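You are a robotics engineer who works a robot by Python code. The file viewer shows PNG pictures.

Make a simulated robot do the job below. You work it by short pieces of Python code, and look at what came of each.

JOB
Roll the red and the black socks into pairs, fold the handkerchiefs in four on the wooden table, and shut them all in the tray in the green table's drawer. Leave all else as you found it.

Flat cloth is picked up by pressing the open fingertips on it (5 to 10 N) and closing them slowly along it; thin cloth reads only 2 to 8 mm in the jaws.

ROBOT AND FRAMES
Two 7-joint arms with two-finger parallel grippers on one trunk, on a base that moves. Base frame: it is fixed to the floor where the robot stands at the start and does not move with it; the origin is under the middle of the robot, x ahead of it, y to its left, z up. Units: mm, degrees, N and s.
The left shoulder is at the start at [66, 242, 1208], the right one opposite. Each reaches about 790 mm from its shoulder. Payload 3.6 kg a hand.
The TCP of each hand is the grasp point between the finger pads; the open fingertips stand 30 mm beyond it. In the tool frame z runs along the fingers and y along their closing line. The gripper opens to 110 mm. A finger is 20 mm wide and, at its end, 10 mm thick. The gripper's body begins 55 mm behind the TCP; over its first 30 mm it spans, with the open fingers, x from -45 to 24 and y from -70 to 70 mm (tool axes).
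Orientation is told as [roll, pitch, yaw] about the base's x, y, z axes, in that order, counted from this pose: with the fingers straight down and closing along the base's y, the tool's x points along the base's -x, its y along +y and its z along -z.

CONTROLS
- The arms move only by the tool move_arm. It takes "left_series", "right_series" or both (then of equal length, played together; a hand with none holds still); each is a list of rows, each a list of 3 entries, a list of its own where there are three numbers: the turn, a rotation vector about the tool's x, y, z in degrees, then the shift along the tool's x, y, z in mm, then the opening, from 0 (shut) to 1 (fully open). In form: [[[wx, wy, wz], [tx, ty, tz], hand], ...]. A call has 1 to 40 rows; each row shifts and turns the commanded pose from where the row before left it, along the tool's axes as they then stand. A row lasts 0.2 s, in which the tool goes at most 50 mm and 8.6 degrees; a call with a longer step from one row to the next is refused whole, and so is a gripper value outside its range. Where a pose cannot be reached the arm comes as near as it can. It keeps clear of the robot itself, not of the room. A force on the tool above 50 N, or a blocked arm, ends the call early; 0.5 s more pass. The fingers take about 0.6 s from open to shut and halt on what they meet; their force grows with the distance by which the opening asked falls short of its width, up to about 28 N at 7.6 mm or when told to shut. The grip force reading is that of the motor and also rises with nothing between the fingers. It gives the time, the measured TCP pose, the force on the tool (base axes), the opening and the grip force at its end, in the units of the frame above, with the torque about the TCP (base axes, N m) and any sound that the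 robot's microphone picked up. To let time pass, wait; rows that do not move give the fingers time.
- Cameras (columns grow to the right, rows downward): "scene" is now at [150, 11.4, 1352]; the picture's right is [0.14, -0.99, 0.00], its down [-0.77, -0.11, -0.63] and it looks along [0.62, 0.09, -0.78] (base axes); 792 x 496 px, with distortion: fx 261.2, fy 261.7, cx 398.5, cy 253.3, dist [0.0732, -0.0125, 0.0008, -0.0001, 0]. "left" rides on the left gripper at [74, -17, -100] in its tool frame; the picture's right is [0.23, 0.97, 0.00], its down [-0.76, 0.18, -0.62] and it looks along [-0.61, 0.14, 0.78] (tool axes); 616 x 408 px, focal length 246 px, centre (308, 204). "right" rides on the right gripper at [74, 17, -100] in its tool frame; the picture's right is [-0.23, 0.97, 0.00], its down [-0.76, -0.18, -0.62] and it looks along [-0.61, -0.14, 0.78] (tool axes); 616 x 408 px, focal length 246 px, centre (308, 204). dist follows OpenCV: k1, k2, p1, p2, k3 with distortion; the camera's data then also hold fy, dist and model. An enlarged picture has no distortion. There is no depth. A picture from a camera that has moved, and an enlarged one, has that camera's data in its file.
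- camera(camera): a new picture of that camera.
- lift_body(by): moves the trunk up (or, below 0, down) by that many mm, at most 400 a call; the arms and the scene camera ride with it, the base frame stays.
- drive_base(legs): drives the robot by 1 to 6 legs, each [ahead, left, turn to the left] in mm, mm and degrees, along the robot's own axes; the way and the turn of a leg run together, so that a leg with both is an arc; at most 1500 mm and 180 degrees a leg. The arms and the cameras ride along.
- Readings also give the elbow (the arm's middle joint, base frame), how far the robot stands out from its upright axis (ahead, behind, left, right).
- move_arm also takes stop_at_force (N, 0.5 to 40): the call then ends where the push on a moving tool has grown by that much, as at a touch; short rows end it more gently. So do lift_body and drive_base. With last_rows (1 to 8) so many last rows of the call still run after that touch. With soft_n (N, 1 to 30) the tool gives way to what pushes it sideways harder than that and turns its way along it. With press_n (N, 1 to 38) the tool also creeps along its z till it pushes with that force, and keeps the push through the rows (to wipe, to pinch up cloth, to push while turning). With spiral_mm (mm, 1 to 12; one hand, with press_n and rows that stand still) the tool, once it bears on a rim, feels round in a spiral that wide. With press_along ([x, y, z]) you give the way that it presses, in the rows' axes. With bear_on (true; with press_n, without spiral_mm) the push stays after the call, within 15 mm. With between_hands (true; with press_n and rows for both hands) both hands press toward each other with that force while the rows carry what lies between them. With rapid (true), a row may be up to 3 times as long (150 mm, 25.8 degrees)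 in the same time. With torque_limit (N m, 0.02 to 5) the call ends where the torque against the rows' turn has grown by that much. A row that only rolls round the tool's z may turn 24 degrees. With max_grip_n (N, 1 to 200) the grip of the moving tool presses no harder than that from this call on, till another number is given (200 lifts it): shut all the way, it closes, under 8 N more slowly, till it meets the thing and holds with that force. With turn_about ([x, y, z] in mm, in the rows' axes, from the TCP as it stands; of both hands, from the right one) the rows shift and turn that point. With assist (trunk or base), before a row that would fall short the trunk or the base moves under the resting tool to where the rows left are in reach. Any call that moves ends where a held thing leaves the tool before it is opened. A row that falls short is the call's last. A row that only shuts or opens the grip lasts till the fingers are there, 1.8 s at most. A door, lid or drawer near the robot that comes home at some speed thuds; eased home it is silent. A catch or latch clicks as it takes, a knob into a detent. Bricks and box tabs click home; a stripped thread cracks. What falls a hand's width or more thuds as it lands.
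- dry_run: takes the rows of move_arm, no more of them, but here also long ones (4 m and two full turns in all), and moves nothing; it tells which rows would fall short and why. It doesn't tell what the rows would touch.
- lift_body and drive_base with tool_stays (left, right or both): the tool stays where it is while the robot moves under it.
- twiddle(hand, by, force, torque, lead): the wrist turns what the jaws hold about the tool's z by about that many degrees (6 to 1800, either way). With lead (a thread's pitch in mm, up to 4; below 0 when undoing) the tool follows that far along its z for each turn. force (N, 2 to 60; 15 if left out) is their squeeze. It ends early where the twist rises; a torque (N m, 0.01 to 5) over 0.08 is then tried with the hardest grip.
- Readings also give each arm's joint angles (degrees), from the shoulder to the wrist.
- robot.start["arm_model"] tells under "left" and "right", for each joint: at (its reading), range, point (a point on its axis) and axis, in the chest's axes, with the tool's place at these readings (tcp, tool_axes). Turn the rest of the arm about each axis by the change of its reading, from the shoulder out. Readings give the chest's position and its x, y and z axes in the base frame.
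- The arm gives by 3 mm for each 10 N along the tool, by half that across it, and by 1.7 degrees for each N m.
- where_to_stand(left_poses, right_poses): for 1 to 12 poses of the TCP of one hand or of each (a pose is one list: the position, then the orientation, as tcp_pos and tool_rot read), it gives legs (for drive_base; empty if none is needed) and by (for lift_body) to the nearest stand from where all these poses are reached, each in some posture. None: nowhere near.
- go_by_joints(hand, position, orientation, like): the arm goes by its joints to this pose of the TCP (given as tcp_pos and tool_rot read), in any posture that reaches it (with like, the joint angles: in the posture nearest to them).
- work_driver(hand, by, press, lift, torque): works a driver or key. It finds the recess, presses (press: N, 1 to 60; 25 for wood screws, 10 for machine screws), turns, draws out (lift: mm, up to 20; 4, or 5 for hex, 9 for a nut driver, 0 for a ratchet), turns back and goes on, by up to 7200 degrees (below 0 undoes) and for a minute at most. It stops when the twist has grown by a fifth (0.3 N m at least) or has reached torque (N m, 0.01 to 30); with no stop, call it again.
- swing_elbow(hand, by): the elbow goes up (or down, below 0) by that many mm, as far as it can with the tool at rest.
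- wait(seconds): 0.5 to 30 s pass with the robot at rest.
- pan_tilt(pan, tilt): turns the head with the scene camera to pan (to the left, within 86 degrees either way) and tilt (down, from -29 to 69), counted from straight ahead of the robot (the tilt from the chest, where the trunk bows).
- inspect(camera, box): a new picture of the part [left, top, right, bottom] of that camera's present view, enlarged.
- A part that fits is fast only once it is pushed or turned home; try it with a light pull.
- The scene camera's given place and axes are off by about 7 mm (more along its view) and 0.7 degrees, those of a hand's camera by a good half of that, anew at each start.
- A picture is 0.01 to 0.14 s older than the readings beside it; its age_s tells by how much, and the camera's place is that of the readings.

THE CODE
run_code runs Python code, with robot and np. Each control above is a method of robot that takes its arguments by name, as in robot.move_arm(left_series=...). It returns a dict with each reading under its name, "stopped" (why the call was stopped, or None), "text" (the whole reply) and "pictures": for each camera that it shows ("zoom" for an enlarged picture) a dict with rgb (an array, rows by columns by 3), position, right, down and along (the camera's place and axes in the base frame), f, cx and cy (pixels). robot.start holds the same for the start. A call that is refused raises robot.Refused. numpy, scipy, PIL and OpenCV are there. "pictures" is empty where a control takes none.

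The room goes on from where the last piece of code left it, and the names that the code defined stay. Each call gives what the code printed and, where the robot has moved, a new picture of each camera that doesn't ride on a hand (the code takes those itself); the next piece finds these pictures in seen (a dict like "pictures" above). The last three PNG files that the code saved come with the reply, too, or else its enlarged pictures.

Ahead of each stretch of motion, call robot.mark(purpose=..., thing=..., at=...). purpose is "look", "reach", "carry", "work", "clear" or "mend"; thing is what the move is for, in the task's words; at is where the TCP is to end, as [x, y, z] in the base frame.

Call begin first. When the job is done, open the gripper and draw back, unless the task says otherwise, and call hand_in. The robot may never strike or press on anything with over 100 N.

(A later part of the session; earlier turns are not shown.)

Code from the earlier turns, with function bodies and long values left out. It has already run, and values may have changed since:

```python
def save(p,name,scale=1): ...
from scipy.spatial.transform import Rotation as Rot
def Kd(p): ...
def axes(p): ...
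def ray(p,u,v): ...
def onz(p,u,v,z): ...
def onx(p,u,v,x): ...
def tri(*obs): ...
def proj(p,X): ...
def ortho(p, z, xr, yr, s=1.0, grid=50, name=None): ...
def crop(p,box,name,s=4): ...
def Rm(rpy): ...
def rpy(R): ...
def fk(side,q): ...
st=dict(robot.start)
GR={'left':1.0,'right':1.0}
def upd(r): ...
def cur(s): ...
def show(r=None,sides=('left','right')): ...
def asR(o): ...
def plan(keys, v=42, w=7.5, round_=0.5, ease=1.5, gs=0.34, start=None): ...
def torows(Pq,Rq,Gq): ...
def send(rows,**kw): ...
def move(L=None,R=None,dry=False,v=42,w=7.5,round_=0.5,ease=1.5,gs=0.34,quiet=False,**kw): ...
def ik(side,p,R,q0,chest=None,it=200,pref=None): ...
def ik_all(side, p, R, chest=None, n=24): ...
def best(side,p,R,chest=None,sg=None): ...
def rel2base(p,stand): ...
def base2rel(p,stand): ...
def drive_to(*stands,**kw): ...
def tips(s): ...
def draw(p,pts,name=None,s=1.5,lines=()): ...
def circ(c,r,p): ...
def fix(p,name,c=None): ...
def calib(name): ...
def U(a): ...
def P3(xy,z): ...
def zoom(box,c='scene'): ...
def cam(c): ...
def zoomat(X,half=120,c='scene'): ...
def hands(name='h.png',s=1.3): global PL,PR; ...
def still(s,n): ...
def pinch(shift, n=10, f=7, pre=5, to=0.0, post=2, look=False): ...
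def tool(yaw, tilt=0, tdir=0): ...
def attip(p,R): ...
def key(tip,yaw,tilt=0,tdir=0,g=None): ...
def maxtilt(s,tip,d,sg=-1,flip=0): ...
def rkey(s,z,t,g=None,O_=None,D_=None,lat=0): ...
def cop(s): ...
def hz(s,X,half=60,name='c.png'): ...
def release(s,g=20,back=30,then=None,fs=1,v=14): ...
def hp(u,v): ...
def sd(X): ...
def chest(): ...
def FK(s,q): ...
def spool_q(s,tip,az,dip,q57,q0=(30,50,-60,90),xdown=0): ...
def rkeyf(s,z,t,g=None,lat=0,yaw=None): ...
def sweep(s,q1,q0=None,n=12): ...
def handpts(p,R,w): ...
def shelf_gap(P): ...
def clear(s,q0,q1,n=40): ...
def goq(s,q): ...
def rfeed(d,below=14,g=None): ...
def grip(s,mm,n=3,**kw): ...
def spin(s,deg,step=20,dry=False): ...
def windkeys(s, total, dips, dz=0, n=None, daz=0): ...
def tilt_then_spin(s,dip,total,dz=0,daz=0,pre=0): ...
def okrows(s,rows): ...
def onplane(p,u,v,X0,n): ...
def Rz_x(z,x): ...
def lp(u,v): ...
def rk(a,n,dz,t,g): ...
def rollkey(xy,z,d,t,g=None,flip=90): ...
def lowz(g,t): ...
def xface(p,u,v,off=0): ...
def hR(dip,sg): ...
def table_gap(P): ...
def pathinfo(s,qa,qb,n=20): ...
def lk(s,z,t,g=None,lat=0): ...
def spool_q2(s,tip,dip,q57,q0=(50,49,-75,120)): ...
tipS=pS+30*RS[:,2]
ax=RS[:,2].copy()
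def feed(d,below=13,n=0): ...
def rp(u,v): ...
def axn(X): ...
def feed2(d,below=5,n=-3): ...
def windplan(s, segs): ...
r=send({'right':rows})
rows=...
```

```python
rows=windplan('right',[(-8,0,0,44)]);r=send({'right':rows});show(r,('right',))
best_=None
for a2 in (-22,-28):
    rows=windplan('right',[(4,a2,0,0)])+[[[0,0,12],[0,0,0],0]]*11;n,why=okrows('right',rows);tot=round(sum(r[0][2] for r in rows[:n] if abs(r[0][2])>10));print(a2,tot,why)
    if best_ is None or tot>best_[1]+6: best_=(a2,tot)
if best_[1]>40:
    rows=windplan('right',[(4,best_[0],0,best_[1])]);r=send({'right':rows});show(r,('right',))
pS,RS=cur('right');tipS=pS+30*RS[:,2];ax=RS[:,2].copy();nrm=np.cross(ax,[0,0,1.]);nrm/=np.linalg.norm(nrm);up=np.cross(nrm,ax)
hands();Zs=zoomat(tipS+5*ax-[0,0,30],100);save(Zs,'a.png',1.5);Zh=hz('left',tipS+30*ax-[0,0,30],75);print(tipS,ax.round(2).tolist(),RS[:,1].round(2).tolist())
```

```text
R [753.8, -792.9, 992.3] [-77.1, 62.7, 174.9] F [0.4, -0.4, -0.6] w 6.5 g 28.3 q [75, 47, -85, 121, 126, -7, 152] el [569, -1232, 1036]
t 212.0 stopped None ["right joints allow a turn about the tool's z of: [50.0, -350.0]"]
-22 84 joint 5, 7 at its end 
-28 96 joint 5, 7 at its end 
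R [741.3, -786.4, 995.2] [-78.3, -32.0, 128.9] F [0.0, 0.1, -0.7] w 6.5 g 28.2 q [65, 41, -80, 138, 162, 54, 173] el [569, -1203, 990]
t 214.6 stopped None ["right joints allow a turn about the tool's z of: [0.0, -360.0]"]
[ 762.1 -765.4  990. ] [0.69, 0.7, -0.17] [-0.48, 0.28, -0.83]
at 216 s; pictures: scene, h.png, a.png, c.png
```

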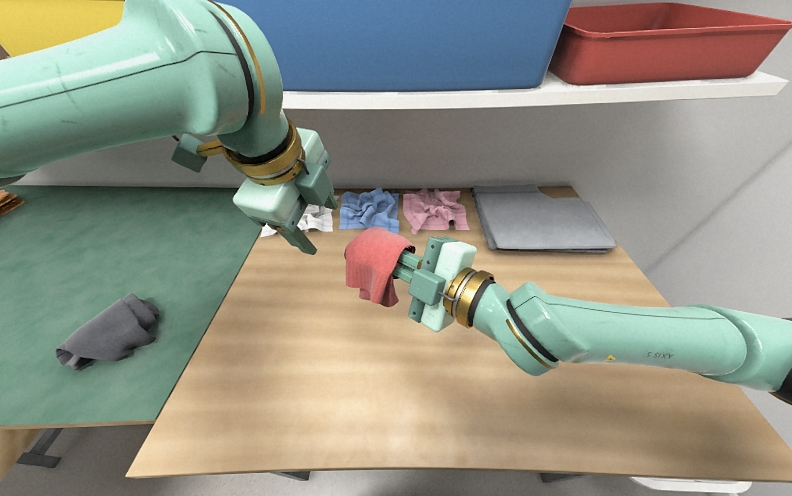

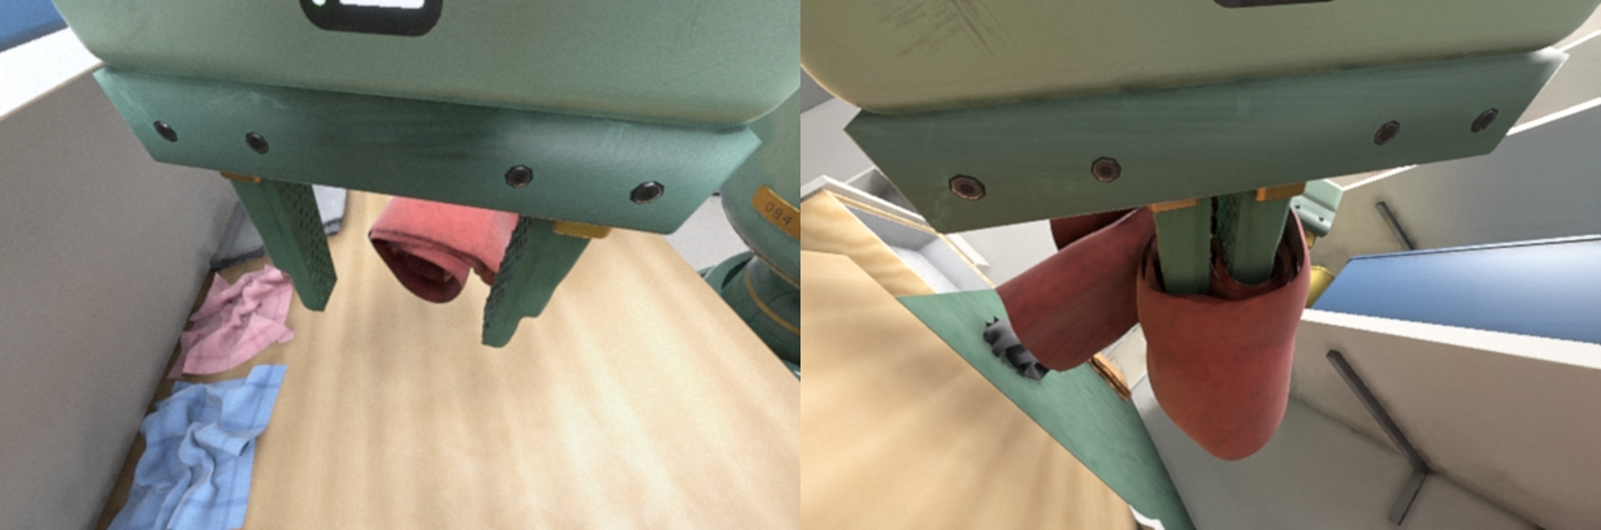

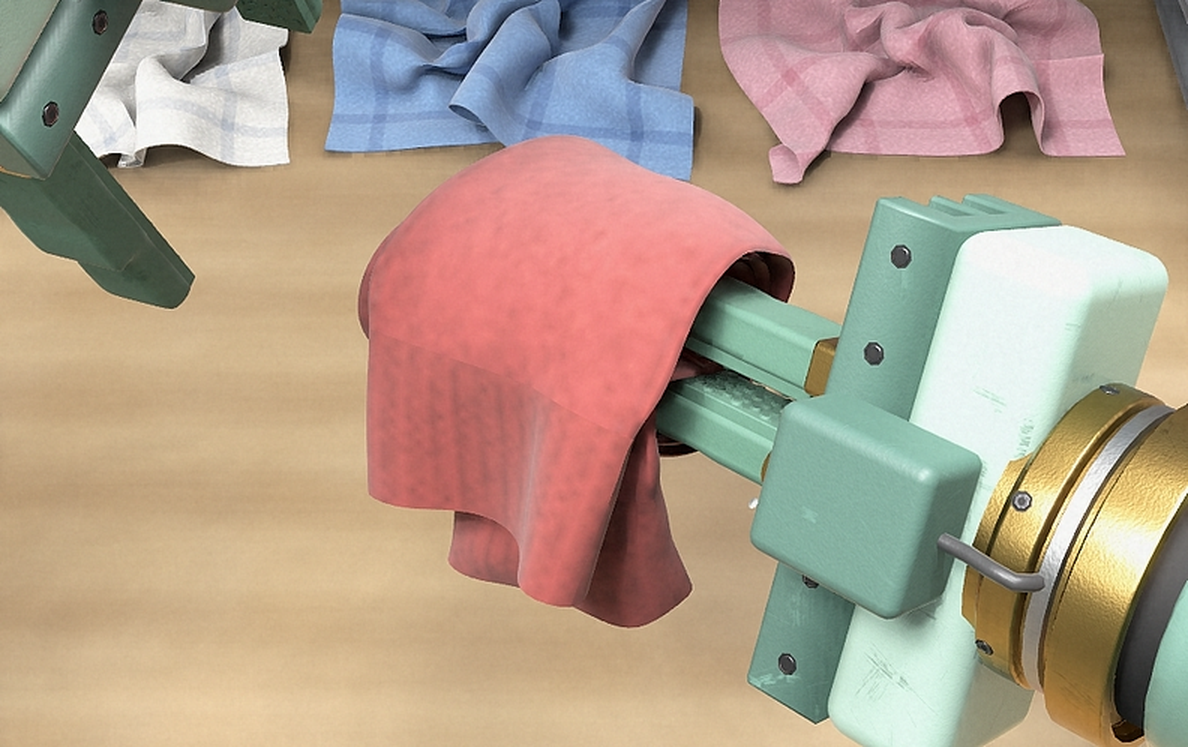

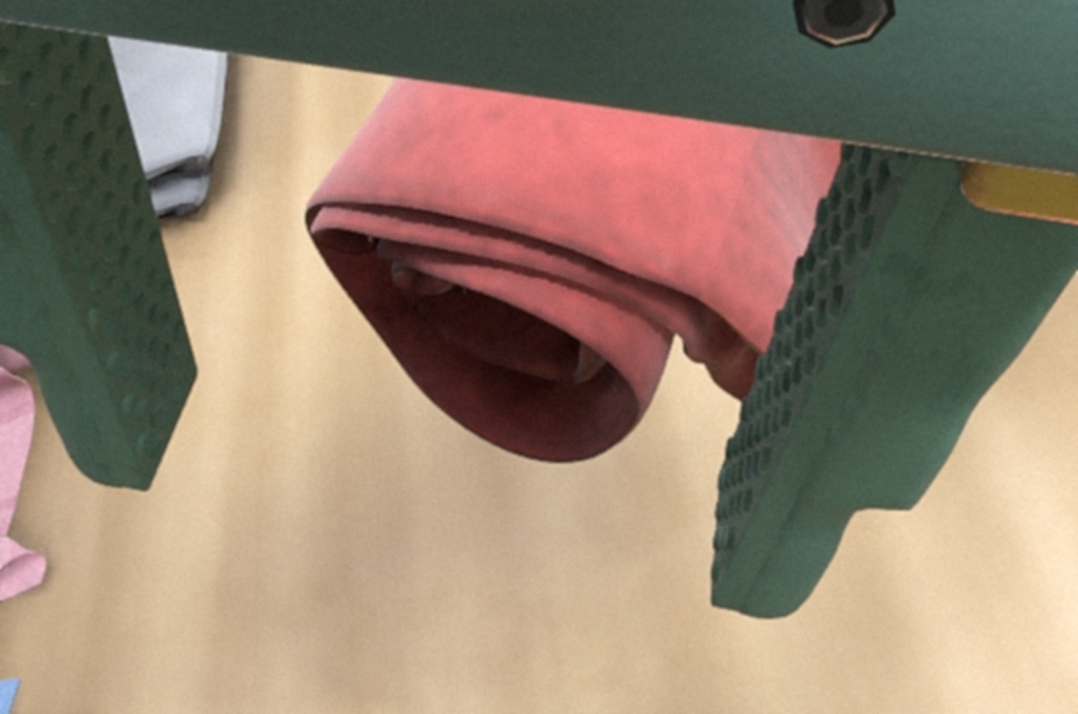

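```python
H,W=Zh['rgb'].shape[:2]
def axn(X): d=X-tipS;return 'ax %.0f n %.0f dz %.0f'%(d@ax,d@nrm,d@up)
for nme,a,b in (('far front',(565,136),(307,213)),('far rear',(362,320),(640,425)),('D cuff far',(372,494),(765,350))):
    X,e=tri((Zs,a[0]/1.5,a[1]/1.5),hp(*b));print(nme,axn(X),e)
Zr=zoomat(tipS-20*ax-45*nrm-40*up,70,'right');save(Zr,'c.png',1.75)
for nme,a,b in (('C cuff near',(690,590),(995,295)),('C cuff far',(452,565),(1050,370)),('D cuff near',(580,603),(1052,245))):
    X,e=tri((Zs,a[0]/1.5,a[1]/1.5),rp(*b));print(nme,axn(X),e)
dd=np.degrees(np.arctan2(nrm[1],nrm[0]));print(dd)
def lk2(a,n,dz,t,g):
    z=-up*np.cos(np.radians(t))+nrm*np.sin(np.radians(t));R_=Rz_x(z,ax)
    return (attip(tipS+a*ax+n*nrm+dz*up,R_),R_,g)
for t in (-30,-15,0,15,30):
    k=lk2(17,-10,-30,t,110);b=best('left',k[0],k[1],sg=-1);print(t,b and (b[0].round(),round(b[1])),shelf_gap(handpts(*k)).min().round(),(shelf_gap(k[0]-190*k[1][:,2])-55).round())
```

```text
far front ax 40 n 34 dz 16 [0.0, 0.0]
far rear ax 51 n -38 dz -2 [2.1, 2.1]
D cuff far ax 24 n -56 dz -22 [9.0, 9.0]
C cuff near ax -44 n -27 dz -58 [2.6, 2.6]
C cuff far ax 29 n -46 dz -67 [4.4, 4.4]
D cuff near ax -32 n -51 dz -37 [2.7, 2.7]
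-44.83736389222531
-30 None 94.0 10.0
-15 (array([ 104.,   16.,  -89.,   87.,  153., -124.,  -15.]), 11) 89.0 48.0
0 (array([ 100.,   25.,  -82.,  103.,  135., -112.,  -15.]), 29) 94.0 91.0
15 (array([  87.,   31.,  -68.,  116.,  118., -110.,  -11.]), 28) 112.0 136.0
30 (array([ 83.,  39., -69., 129.,  98., -94., -13.]), 15) 138.0 179.0
at 216 s; pictures: c.png
```

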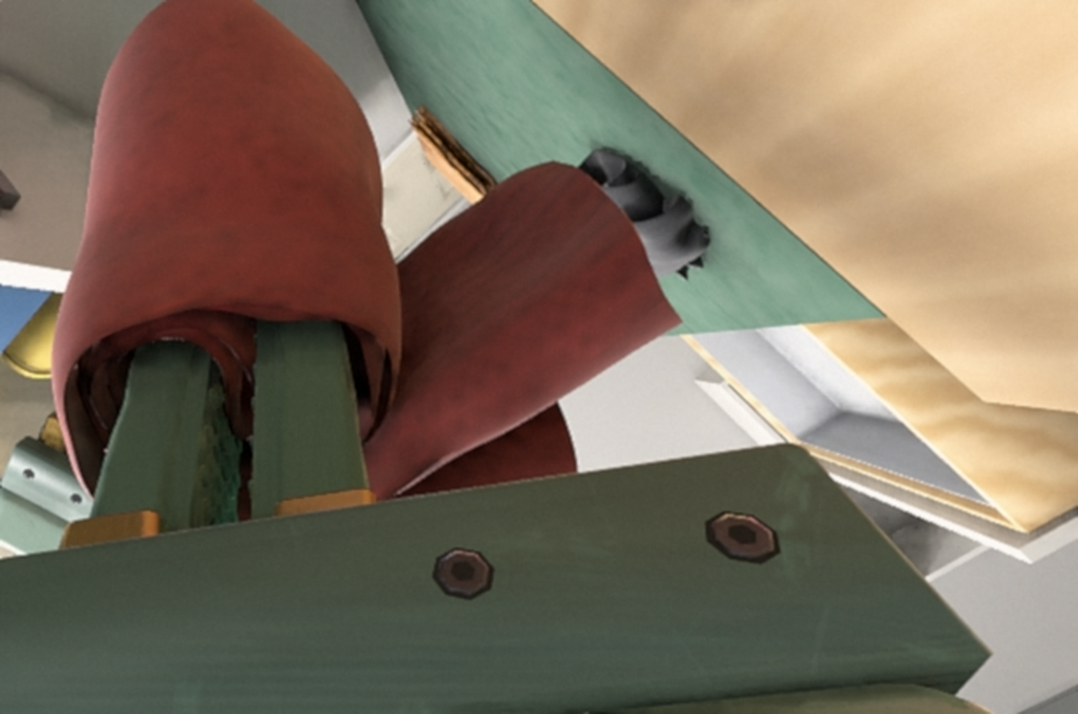

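```python
robot.mark(purpose='reach',thing='red sock roll',at=lk2(17,0,-28,8,0)[0].tolist())
Rk=[(pS,RS@Rot.from_rotvec([0,0,np.radians(-a)]).as_matrix(),None) for a in (35,70,70)]
K=[lk2(88,-12,5,10,105),lk2(72,-12,-26,8,110),lk2(17,-12,-28,8,110)]
r=move(K,Rk,dry=True,v=[25,25,20],w=8.4)
if 'every' in r['text']:
    move(K,Rk,v=[25,25,20],w=8.4);hands('b.png')
    move(L=[lk2(17,-2,-28,8,56),lk2(17,0,-28,8,0)],gs=0.3,max_grip_n=9)
    hands();save(zoomat(tipS+5*ax-[0,0,30],100),'a.png',1.5)
```

```text
13 rows: every row is in reach
L [762.8, -742.7, 988.7] [8.2, -9.7, -134.6] F [0.1, 0.3, -0.3] w 107.0 g 0.0 q [94, 29, -74, 111, 126, -111, -11] el [718, -424, 1107]
R [741.8, -785.6, 994.4] [-77.5, 36.5, 142.9] F [-0.1, 0.0, -0.3] w 6.2 g 27.4 q [85, 40, -100, 138, 151, 57, 125] el [605, -1206, 1062]
t 218.6 stopped None ["left joints allow a turn about the tool's z of: [190.0, -240.0]", "right joints allow a turn about the tool's z of: [70.0, -340.0]"]
L [771.5, -750.1, 988.6] [7.8, -10.0, -134.8] F [0.8, 0.5, -0.4] w 37.0 g 5.2 q [94, 27, -74, 108, 126, -111, -13] el [721, -433, 1107]
t 224.4 stopped None ["left joints allow a turn about the tool's z of: [190.0, -240.0]"]
at 225 s; pictures: scene, b.png, h.png, a.png
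```

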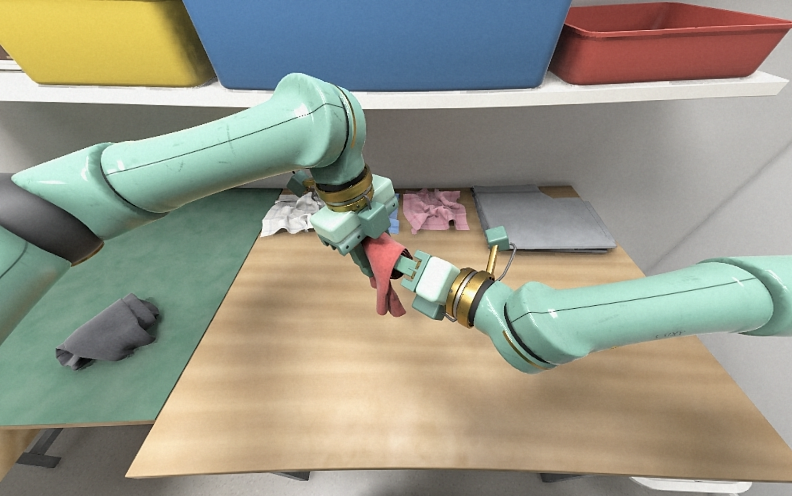

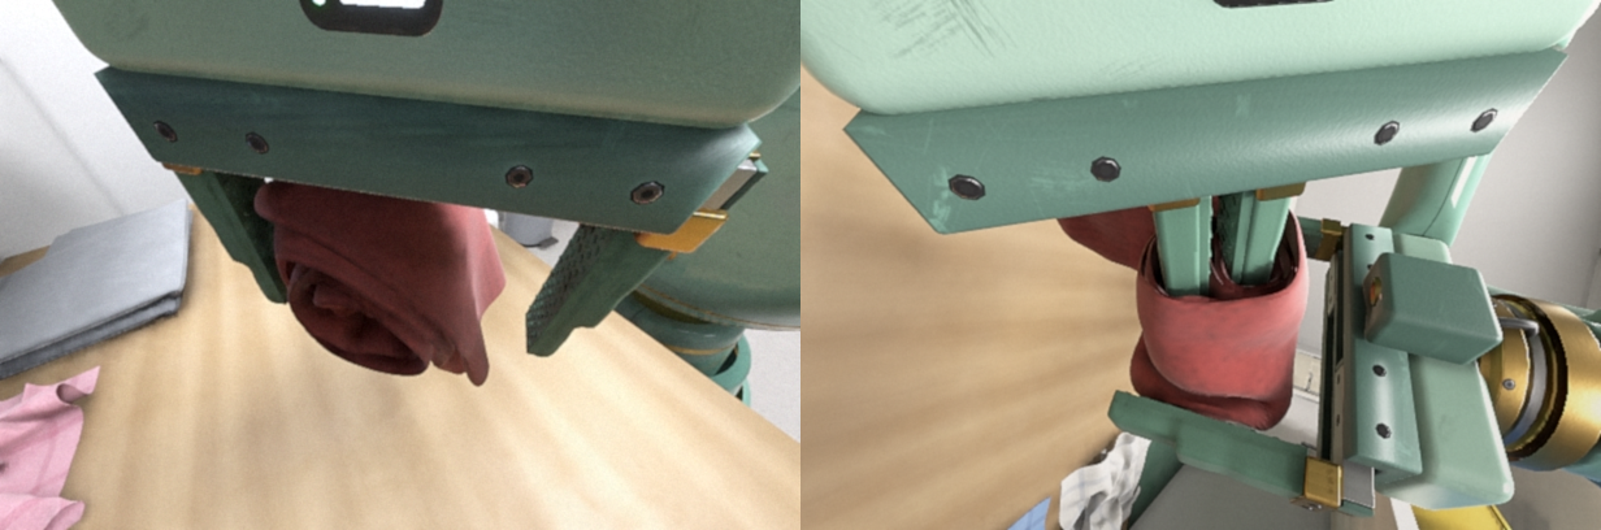

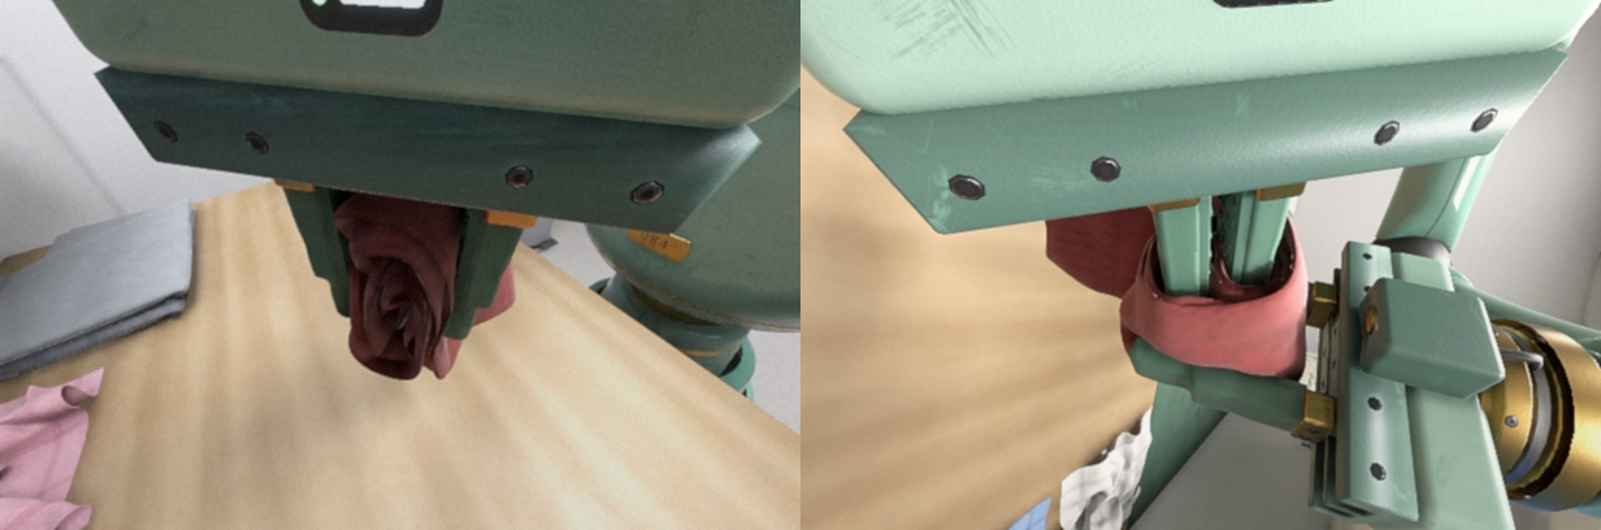

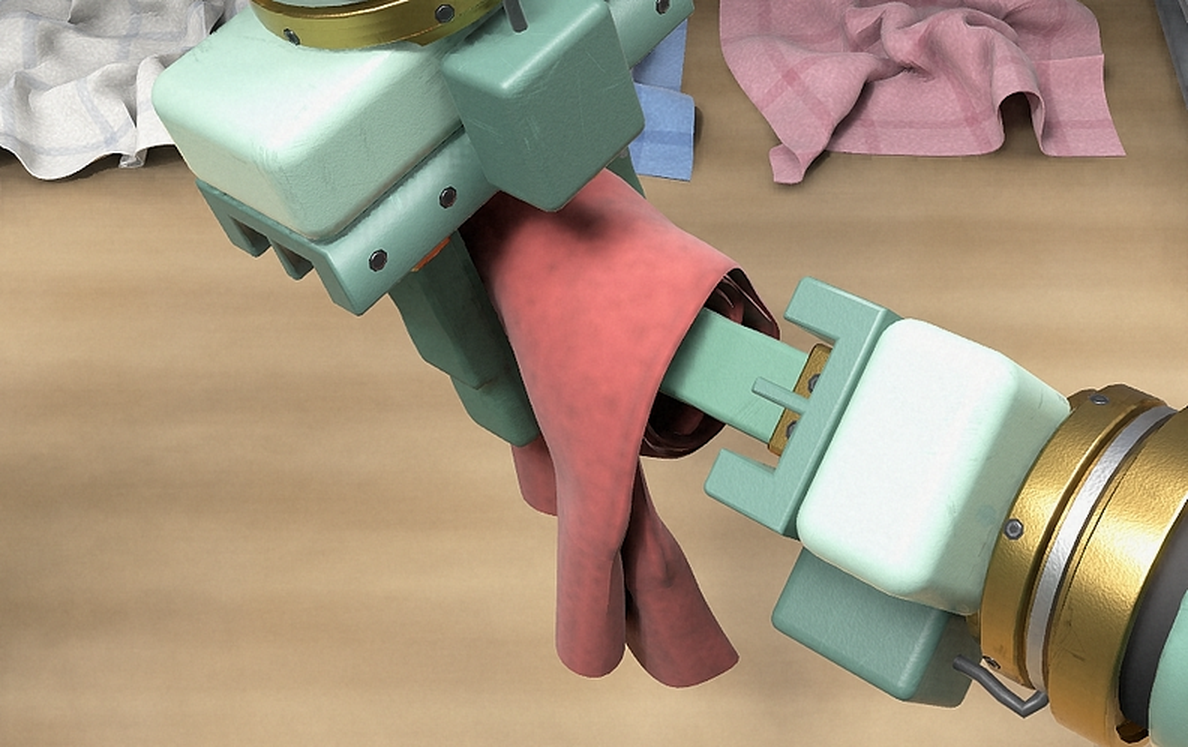

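```python
pL,RL=cur('left');pR,RR=cur('right')
L=[(pL+30*ax,RL,0),(pL+62*ax,RL,0)];R=[(pR-5*ax,RR,12),(pR-10*ax,RR,12)]
r=move(L,R,dry=True,v=9)
robot.mark(purpose='carry',thing='red sock roll',at=L[-1][0].tolist())
grip('right',12)
move(L,R,v=9)
hands();Zs=zoomat(tipS+60*ax-[0,0,30],100);save(Zs,'a.png',1.5)
```

```text
9 rows: every row is in reach
R [741.5, -786.6, 994.7] [-77.5, 36.7, 143.0] F [-2.5, -1.5, -1.2] w 11.5 g 0.1 q [85, 41, -100, 138, 151, 57, 125] el [604, -1207, 1062]
t 225.5 stopped None ["right joints allow a turn about the tool's z of: [70.0, -340.0]"]
L [805.3, -715.7, 979.7] [8.1, -10.2, -135.2] F [-0.1, 0.4, -0.1] w 12.5 g 0.1 q [91, 31, -72, 104, 126, -112, -22] el [711, -409, 1098]
R [736.5, -790.8, 995.6] [-77.6, 36.8, 142.9] F [-0.3, 0.1, -0.1] w 12.2 g 0.1 q [85, 42, -100, 140, 150, 57, 124] el [600, -1212, 1062]
t 227.4 stopped stopped in row 7 (left hand): the held thing left the tool; the commanded pose is now the measured one ["left joints allow a turn about the tool's z of: [180.0, -250.0]", "right joints allow a turn about the tool's z of: [70.0, -340.0]", 'stopped in row 7 (left hand): the held thing left the tool; the commanded pose is now the measured one']
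at 228 s; pictures: scene, h.png, a.png
```

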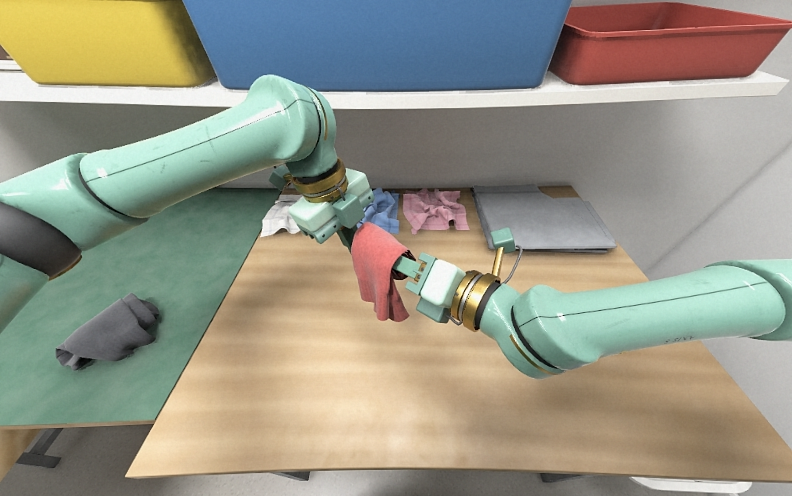

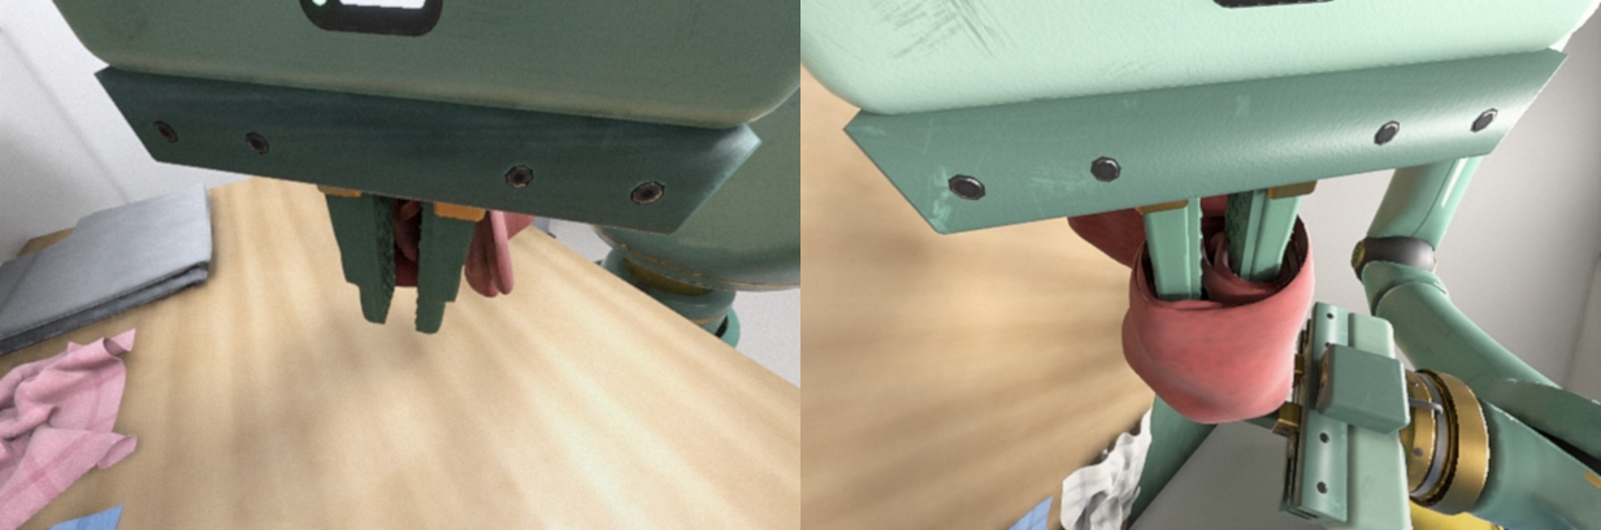

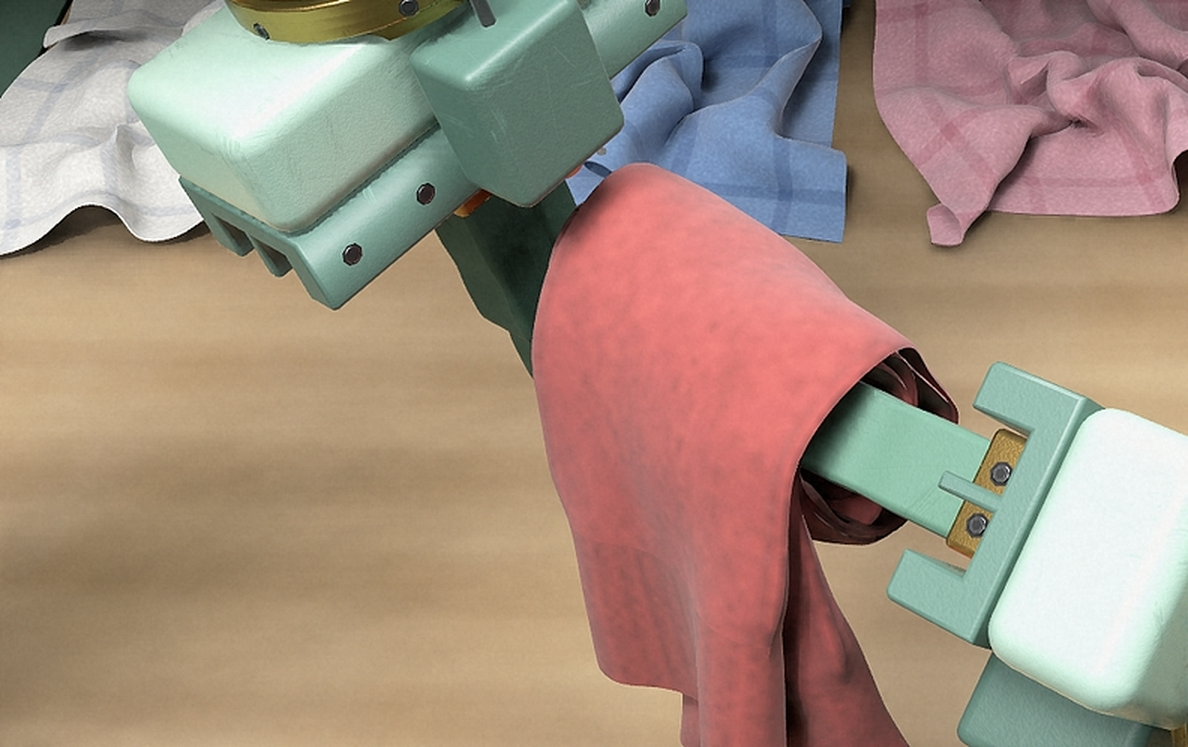

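```python
pS,RS=cur('right');tipS=pS+30*RS[:,2]
robot.mark(purpose='mend',thing='red sock roll',at=lk2(14,0,-30,8,0)[0].tolist())
GR['left']=12/110
K=[lk2(78,-6,-29,8,100),lk2(14,-6,-30,8,100)]
move(K,[(None,None,18),(None,None,18)],v=[14,20],gs=0.3,round_=0.2,max_grip_n=200)
hands('b.png')
move(L=[lk2(14,-1,-30,8,50),lk2(14,0,-30,8,0)],R=[(None,None,12.5),(None,None,12.5)],gs=0.3)
hands();save(zoomat(tipS+5*ax-[0,0,30],100),'a.png',1.5)
```

```text
L [759.9, -753.2, 988.4] [7.9, -9.9, -134.8] F [0.0, 0.2, -0.4] w 100.0 g 0.0 q [94, 27, -75, 110, 126, -110, -11] el [721, -433, 1110]
R [736.4, -790.7, 995.6] [-77.5, 36.8, 143.0] F [0.0, 0.0, -0.2] w 17.2 g 0.1 q [85, 42, -100, 140, 150, 57, 124] el [600, -1211, 1062]
t 230.6 stopped None ["left joints allow a turn about the tool's z of: [190.0, -240.0]", "right joints allow a turn about the tool's z of: [70.0, -340.0]"]
L [766.2, -755.0, 986.7] [8.2, -9.9, -134.7] F [6.0, 7.3, -0.5] w 18.8 g 25.5 q [94, 27, -75, 109, 125, -110, -12] el [721, -435, 1108]
R [734.7, -792.9, 995.4] [-77.7, 36.9, 143.1] F [-6.0, -6.9, 1.1] w 12.0 g 0.1 q [85, 42, -100, 140, 150, 56, 124] el [597, -1214, 1062]
t 232.9 stopped None ["left joints allow a turn about the tool's z of: [190.0, -240.0]", "right joints allow a turn about the tool's z of: [70.0, -340.0]"]
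at 233 s; pictures: scene, b.png, h.png, a.png
```

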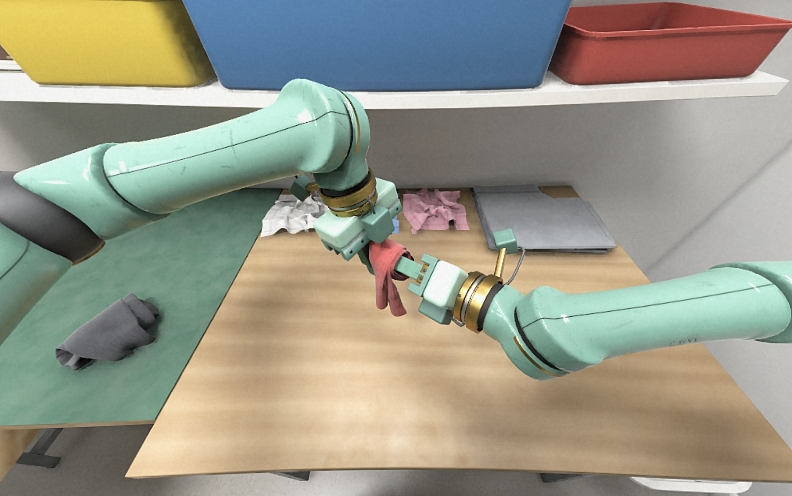

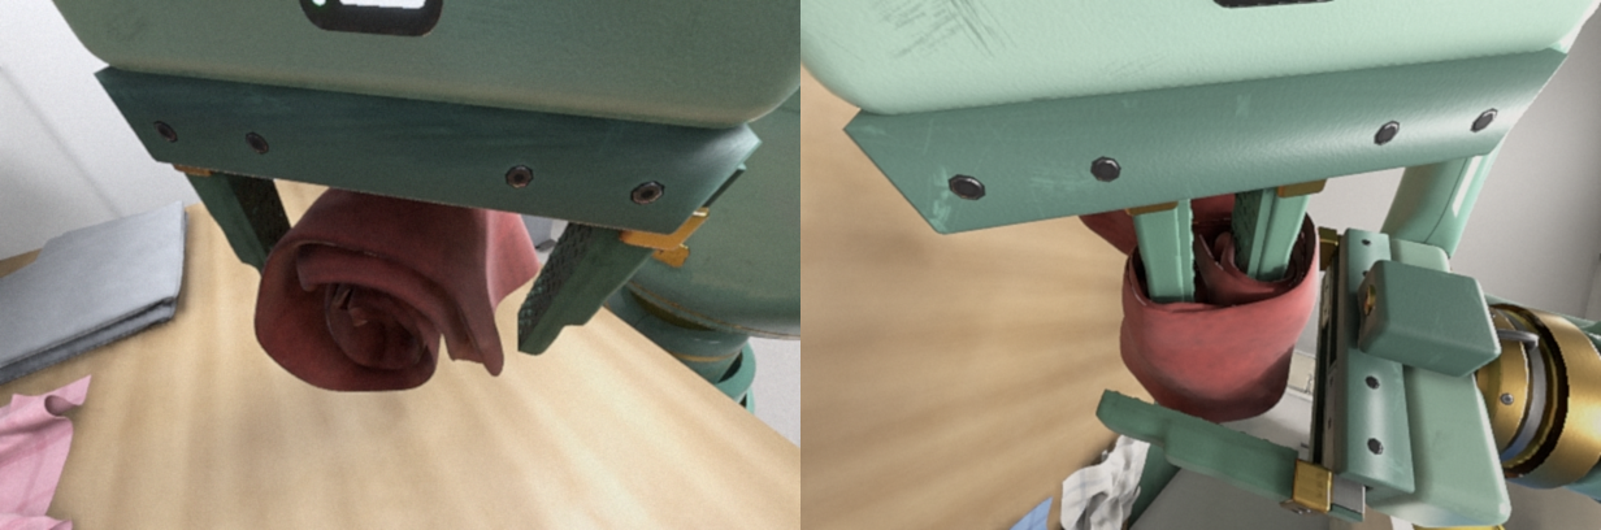

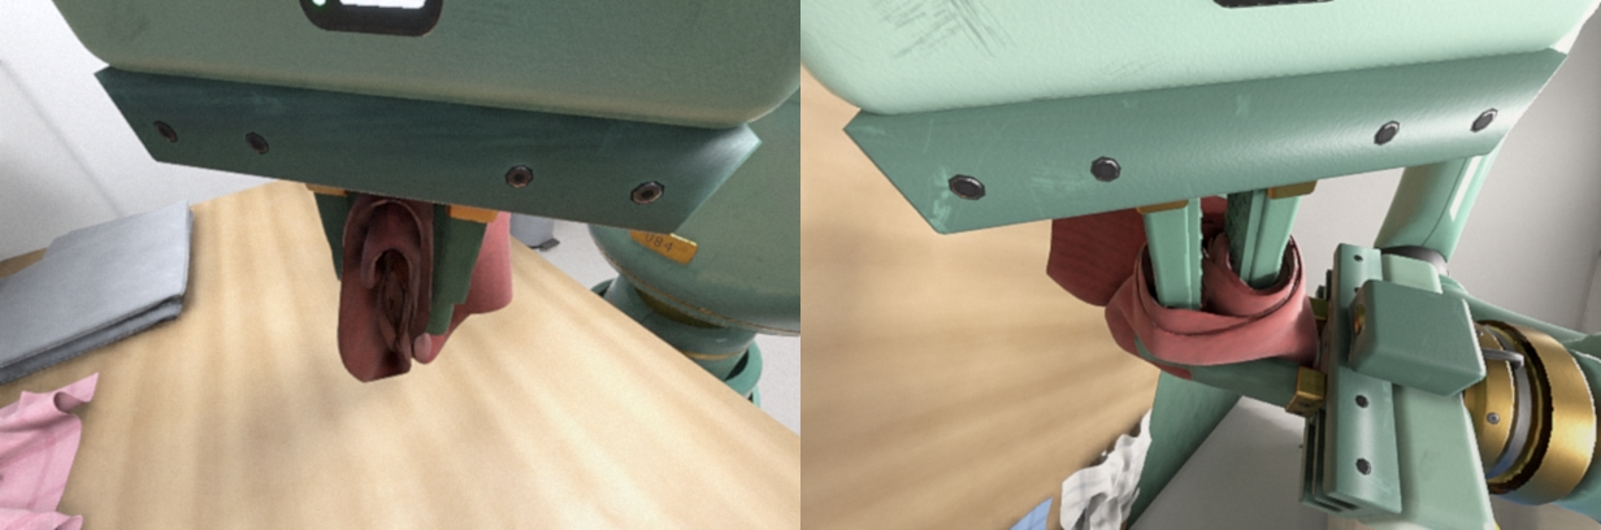

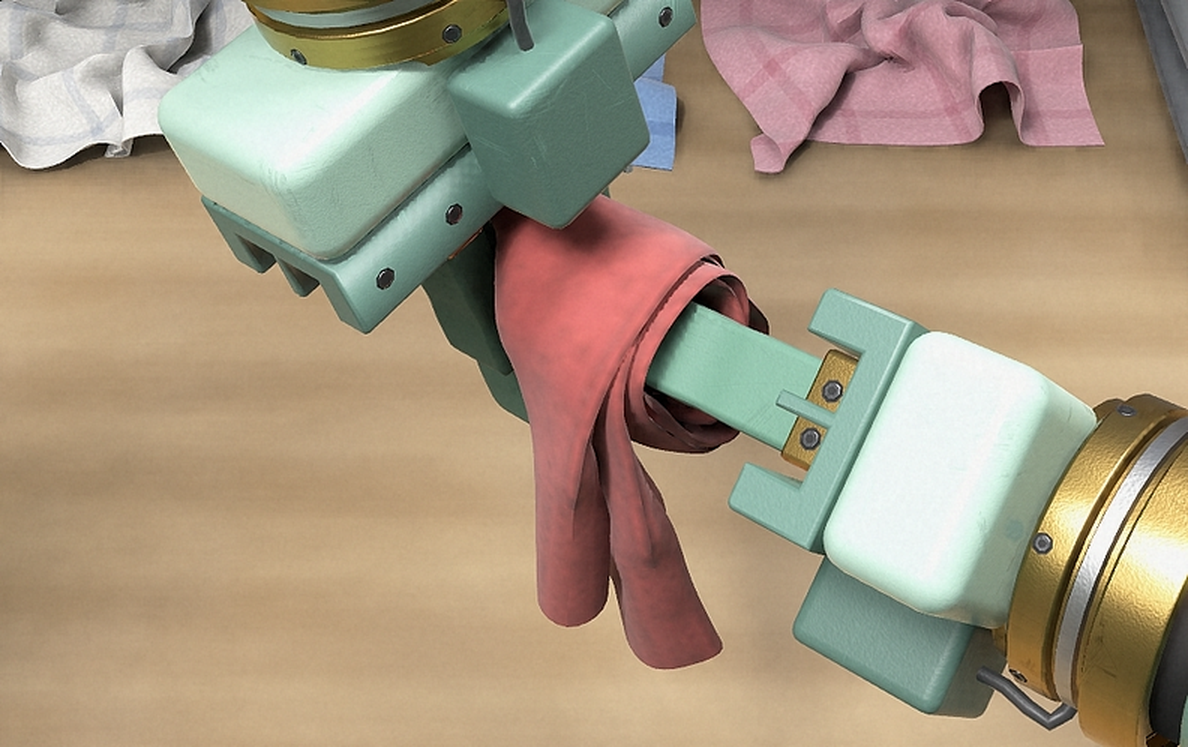

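```python
pL,RL=cur('left');pR,RR=cur('right')
L=[(pL+30*ax,RL,0),(pL+62*ax,RL,0)];R=[(pR-3*ax,RR,None),(pR-6*ax,RR,None)]
robot.mark(purpose='carry',thing='red sock roll',at=L[-1][0].tolist())
move(L,R,v=10)
hands();Zs=zoomat(tipS+60*ax-[0,0,30],100);save(Zs,'a.png',1.5)
```

```text
L [806.7, -713.6, 975.9] [8.2, -10.0, -134.7] F [0.2, -0.1, -0.3] w 16.5 g 19.0 q [91, 32, -73, 104, 125, -111, -22] el [710, -407, 1098]
R [732.0, -794.9, 997.3] [-77.7, 37.0, 143.1] F [-0.1, 0.1, -0.1] w 12.8 g 0.1 q [85, 43, -100, 141, 150, 57, 124] el [596, -1216, 1062]
t 235.9 stopped None ["left joints allow a turn about the tool's z of: [180.0, -250.0]", "right joints allow a turn about the tool's z of: [70.0, -340.0]"]
at 236 s; pictures: scene, h.png, a.png
```

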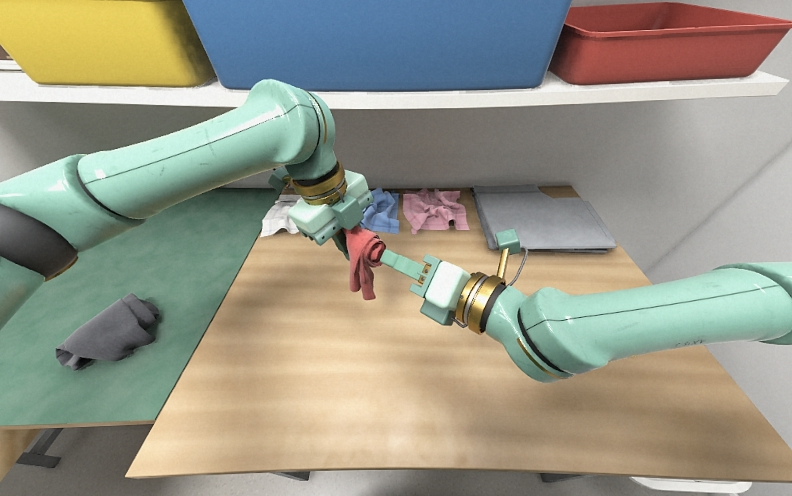

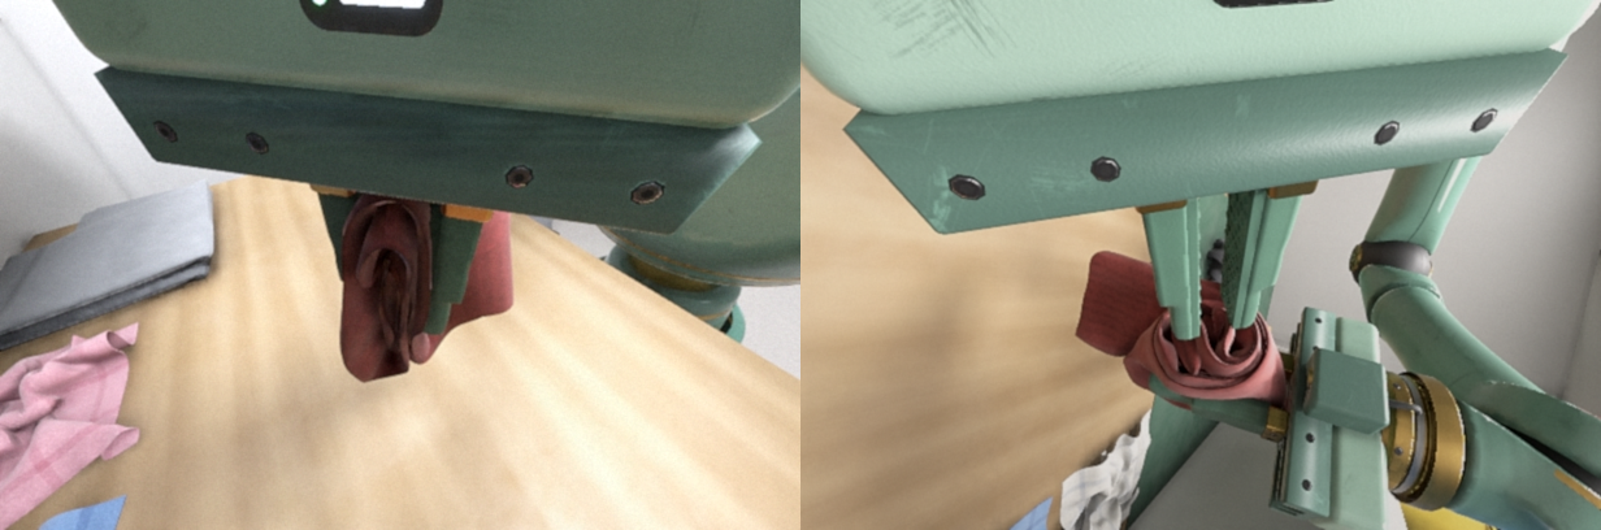

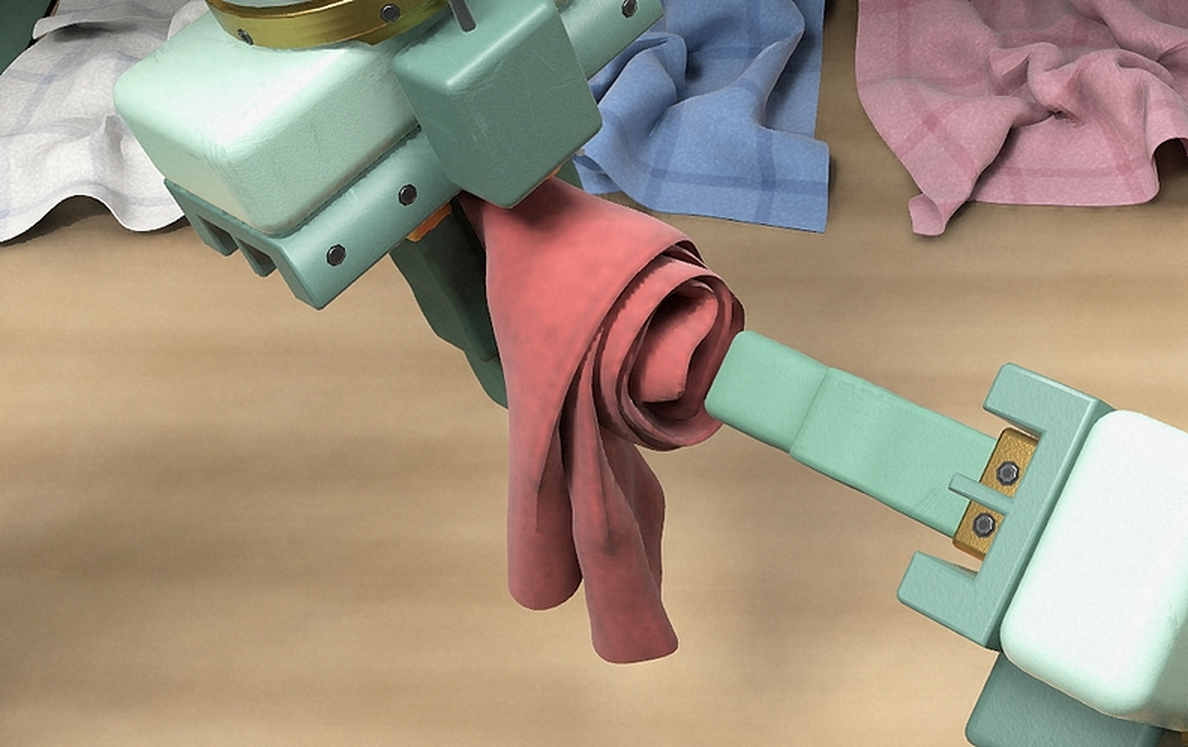

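```python
robot.mark(purpose='carry',thing='red sock roll',at=[750,-95,850])
drive_to((333,-655,0))
def lroll(xy,z,d,t,g=None):
    R_=tool(d-90,t,d+180);return (attip(P3(xy,z),R_),R_,g)
pL,RL=cur('left');c=np.array([750,-95,0.]);dR=-45;d=U(dR)
K=[(pL+[20,60,0],RL,None),lroll([830,-270],945,-43,-8),lroll(c+75*d,885,dR,-8),lroll(c+38*d,842,dR,0),lroll(c,822,dR,20)]
move(L=K,dry=True,v=[40,45,35,20,16])
pr=rel2base([470,-160,940],st['robot x, y, heading']);qr=best('right',pr,tool(0,20,0),sg=-1)[0];print(qr.round(),pathinfo('right',np.array(st['right_joint angles']),qr))
```

```text
L [821.4, -570.0, 976.3] [8.1, -9.9, -129.7] F [0.0, 0.4, -0.4] w 16.5 g 19.0 q [92, 32, -73, 104, 125, -111, -22] el [698, -274, 1098]
R [754.4, -657.8, 997.3] [-77.7, 37.0, 148.3] F [0.0, 0.2, -0.1] w 12.8 g 0.2 q [85, 43, -100, 141, 150, 57, 124] el [657, -1090, 1062]
t 238.0 stopped None []
[332.6, -655.3, 0.2] [401.8, -656.2, 1140.2]
18 rows: every row is in reach
[  80.   42.  -70.  125.  103. -123.  118.] zmin 882 ymin -886 shelf 139 dev 115 end [ 803.1 -813.9  940.4]
at 238 s; pictures: scene
```

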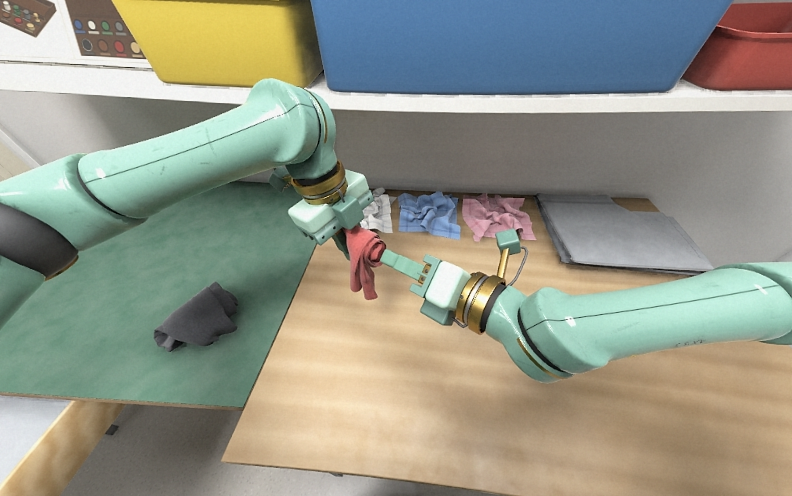

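```python
c=np.array([745,-80,0.])
K=[(pL+[20,60,0],RL,None),lroll([835,-290],945,-43,-8),lroll(c+105*d,884,dR,-10),lroll(c+66*d,858,dR,-8),lroll(c+30*d,834,dR,2),lroll(c,822,dR,18)]
r=move(L=K,dry=True,v=[40,45,35,18,18,14])
robot.mark(purpose='carry',thing='red sock roll',at=K[-1][0].tolist())
move(L=K,v=[40,45,35,18,18,14])
Zs=zoomat(c+[0,0,825],100);save(Zs,'a.png',1.3);Zh=hz('left',c+[0,0,825],75)
```

```text
20 rows: every row is in reach
L [752.1, -86.7, 850.5] [-17.7, 0.2, -135.0] F [0.6, -0.2, -0.1] w 16.2 g 18.2 q [65, 76, -64, 86, 110, -115, -88] el [508, -118, 1088]
t 242.8 stopped None ["left joints allow a turn about the tool's z of: [80.0, -260.0]"]
at 243 s; pictures: scene, a.png, c.png
```

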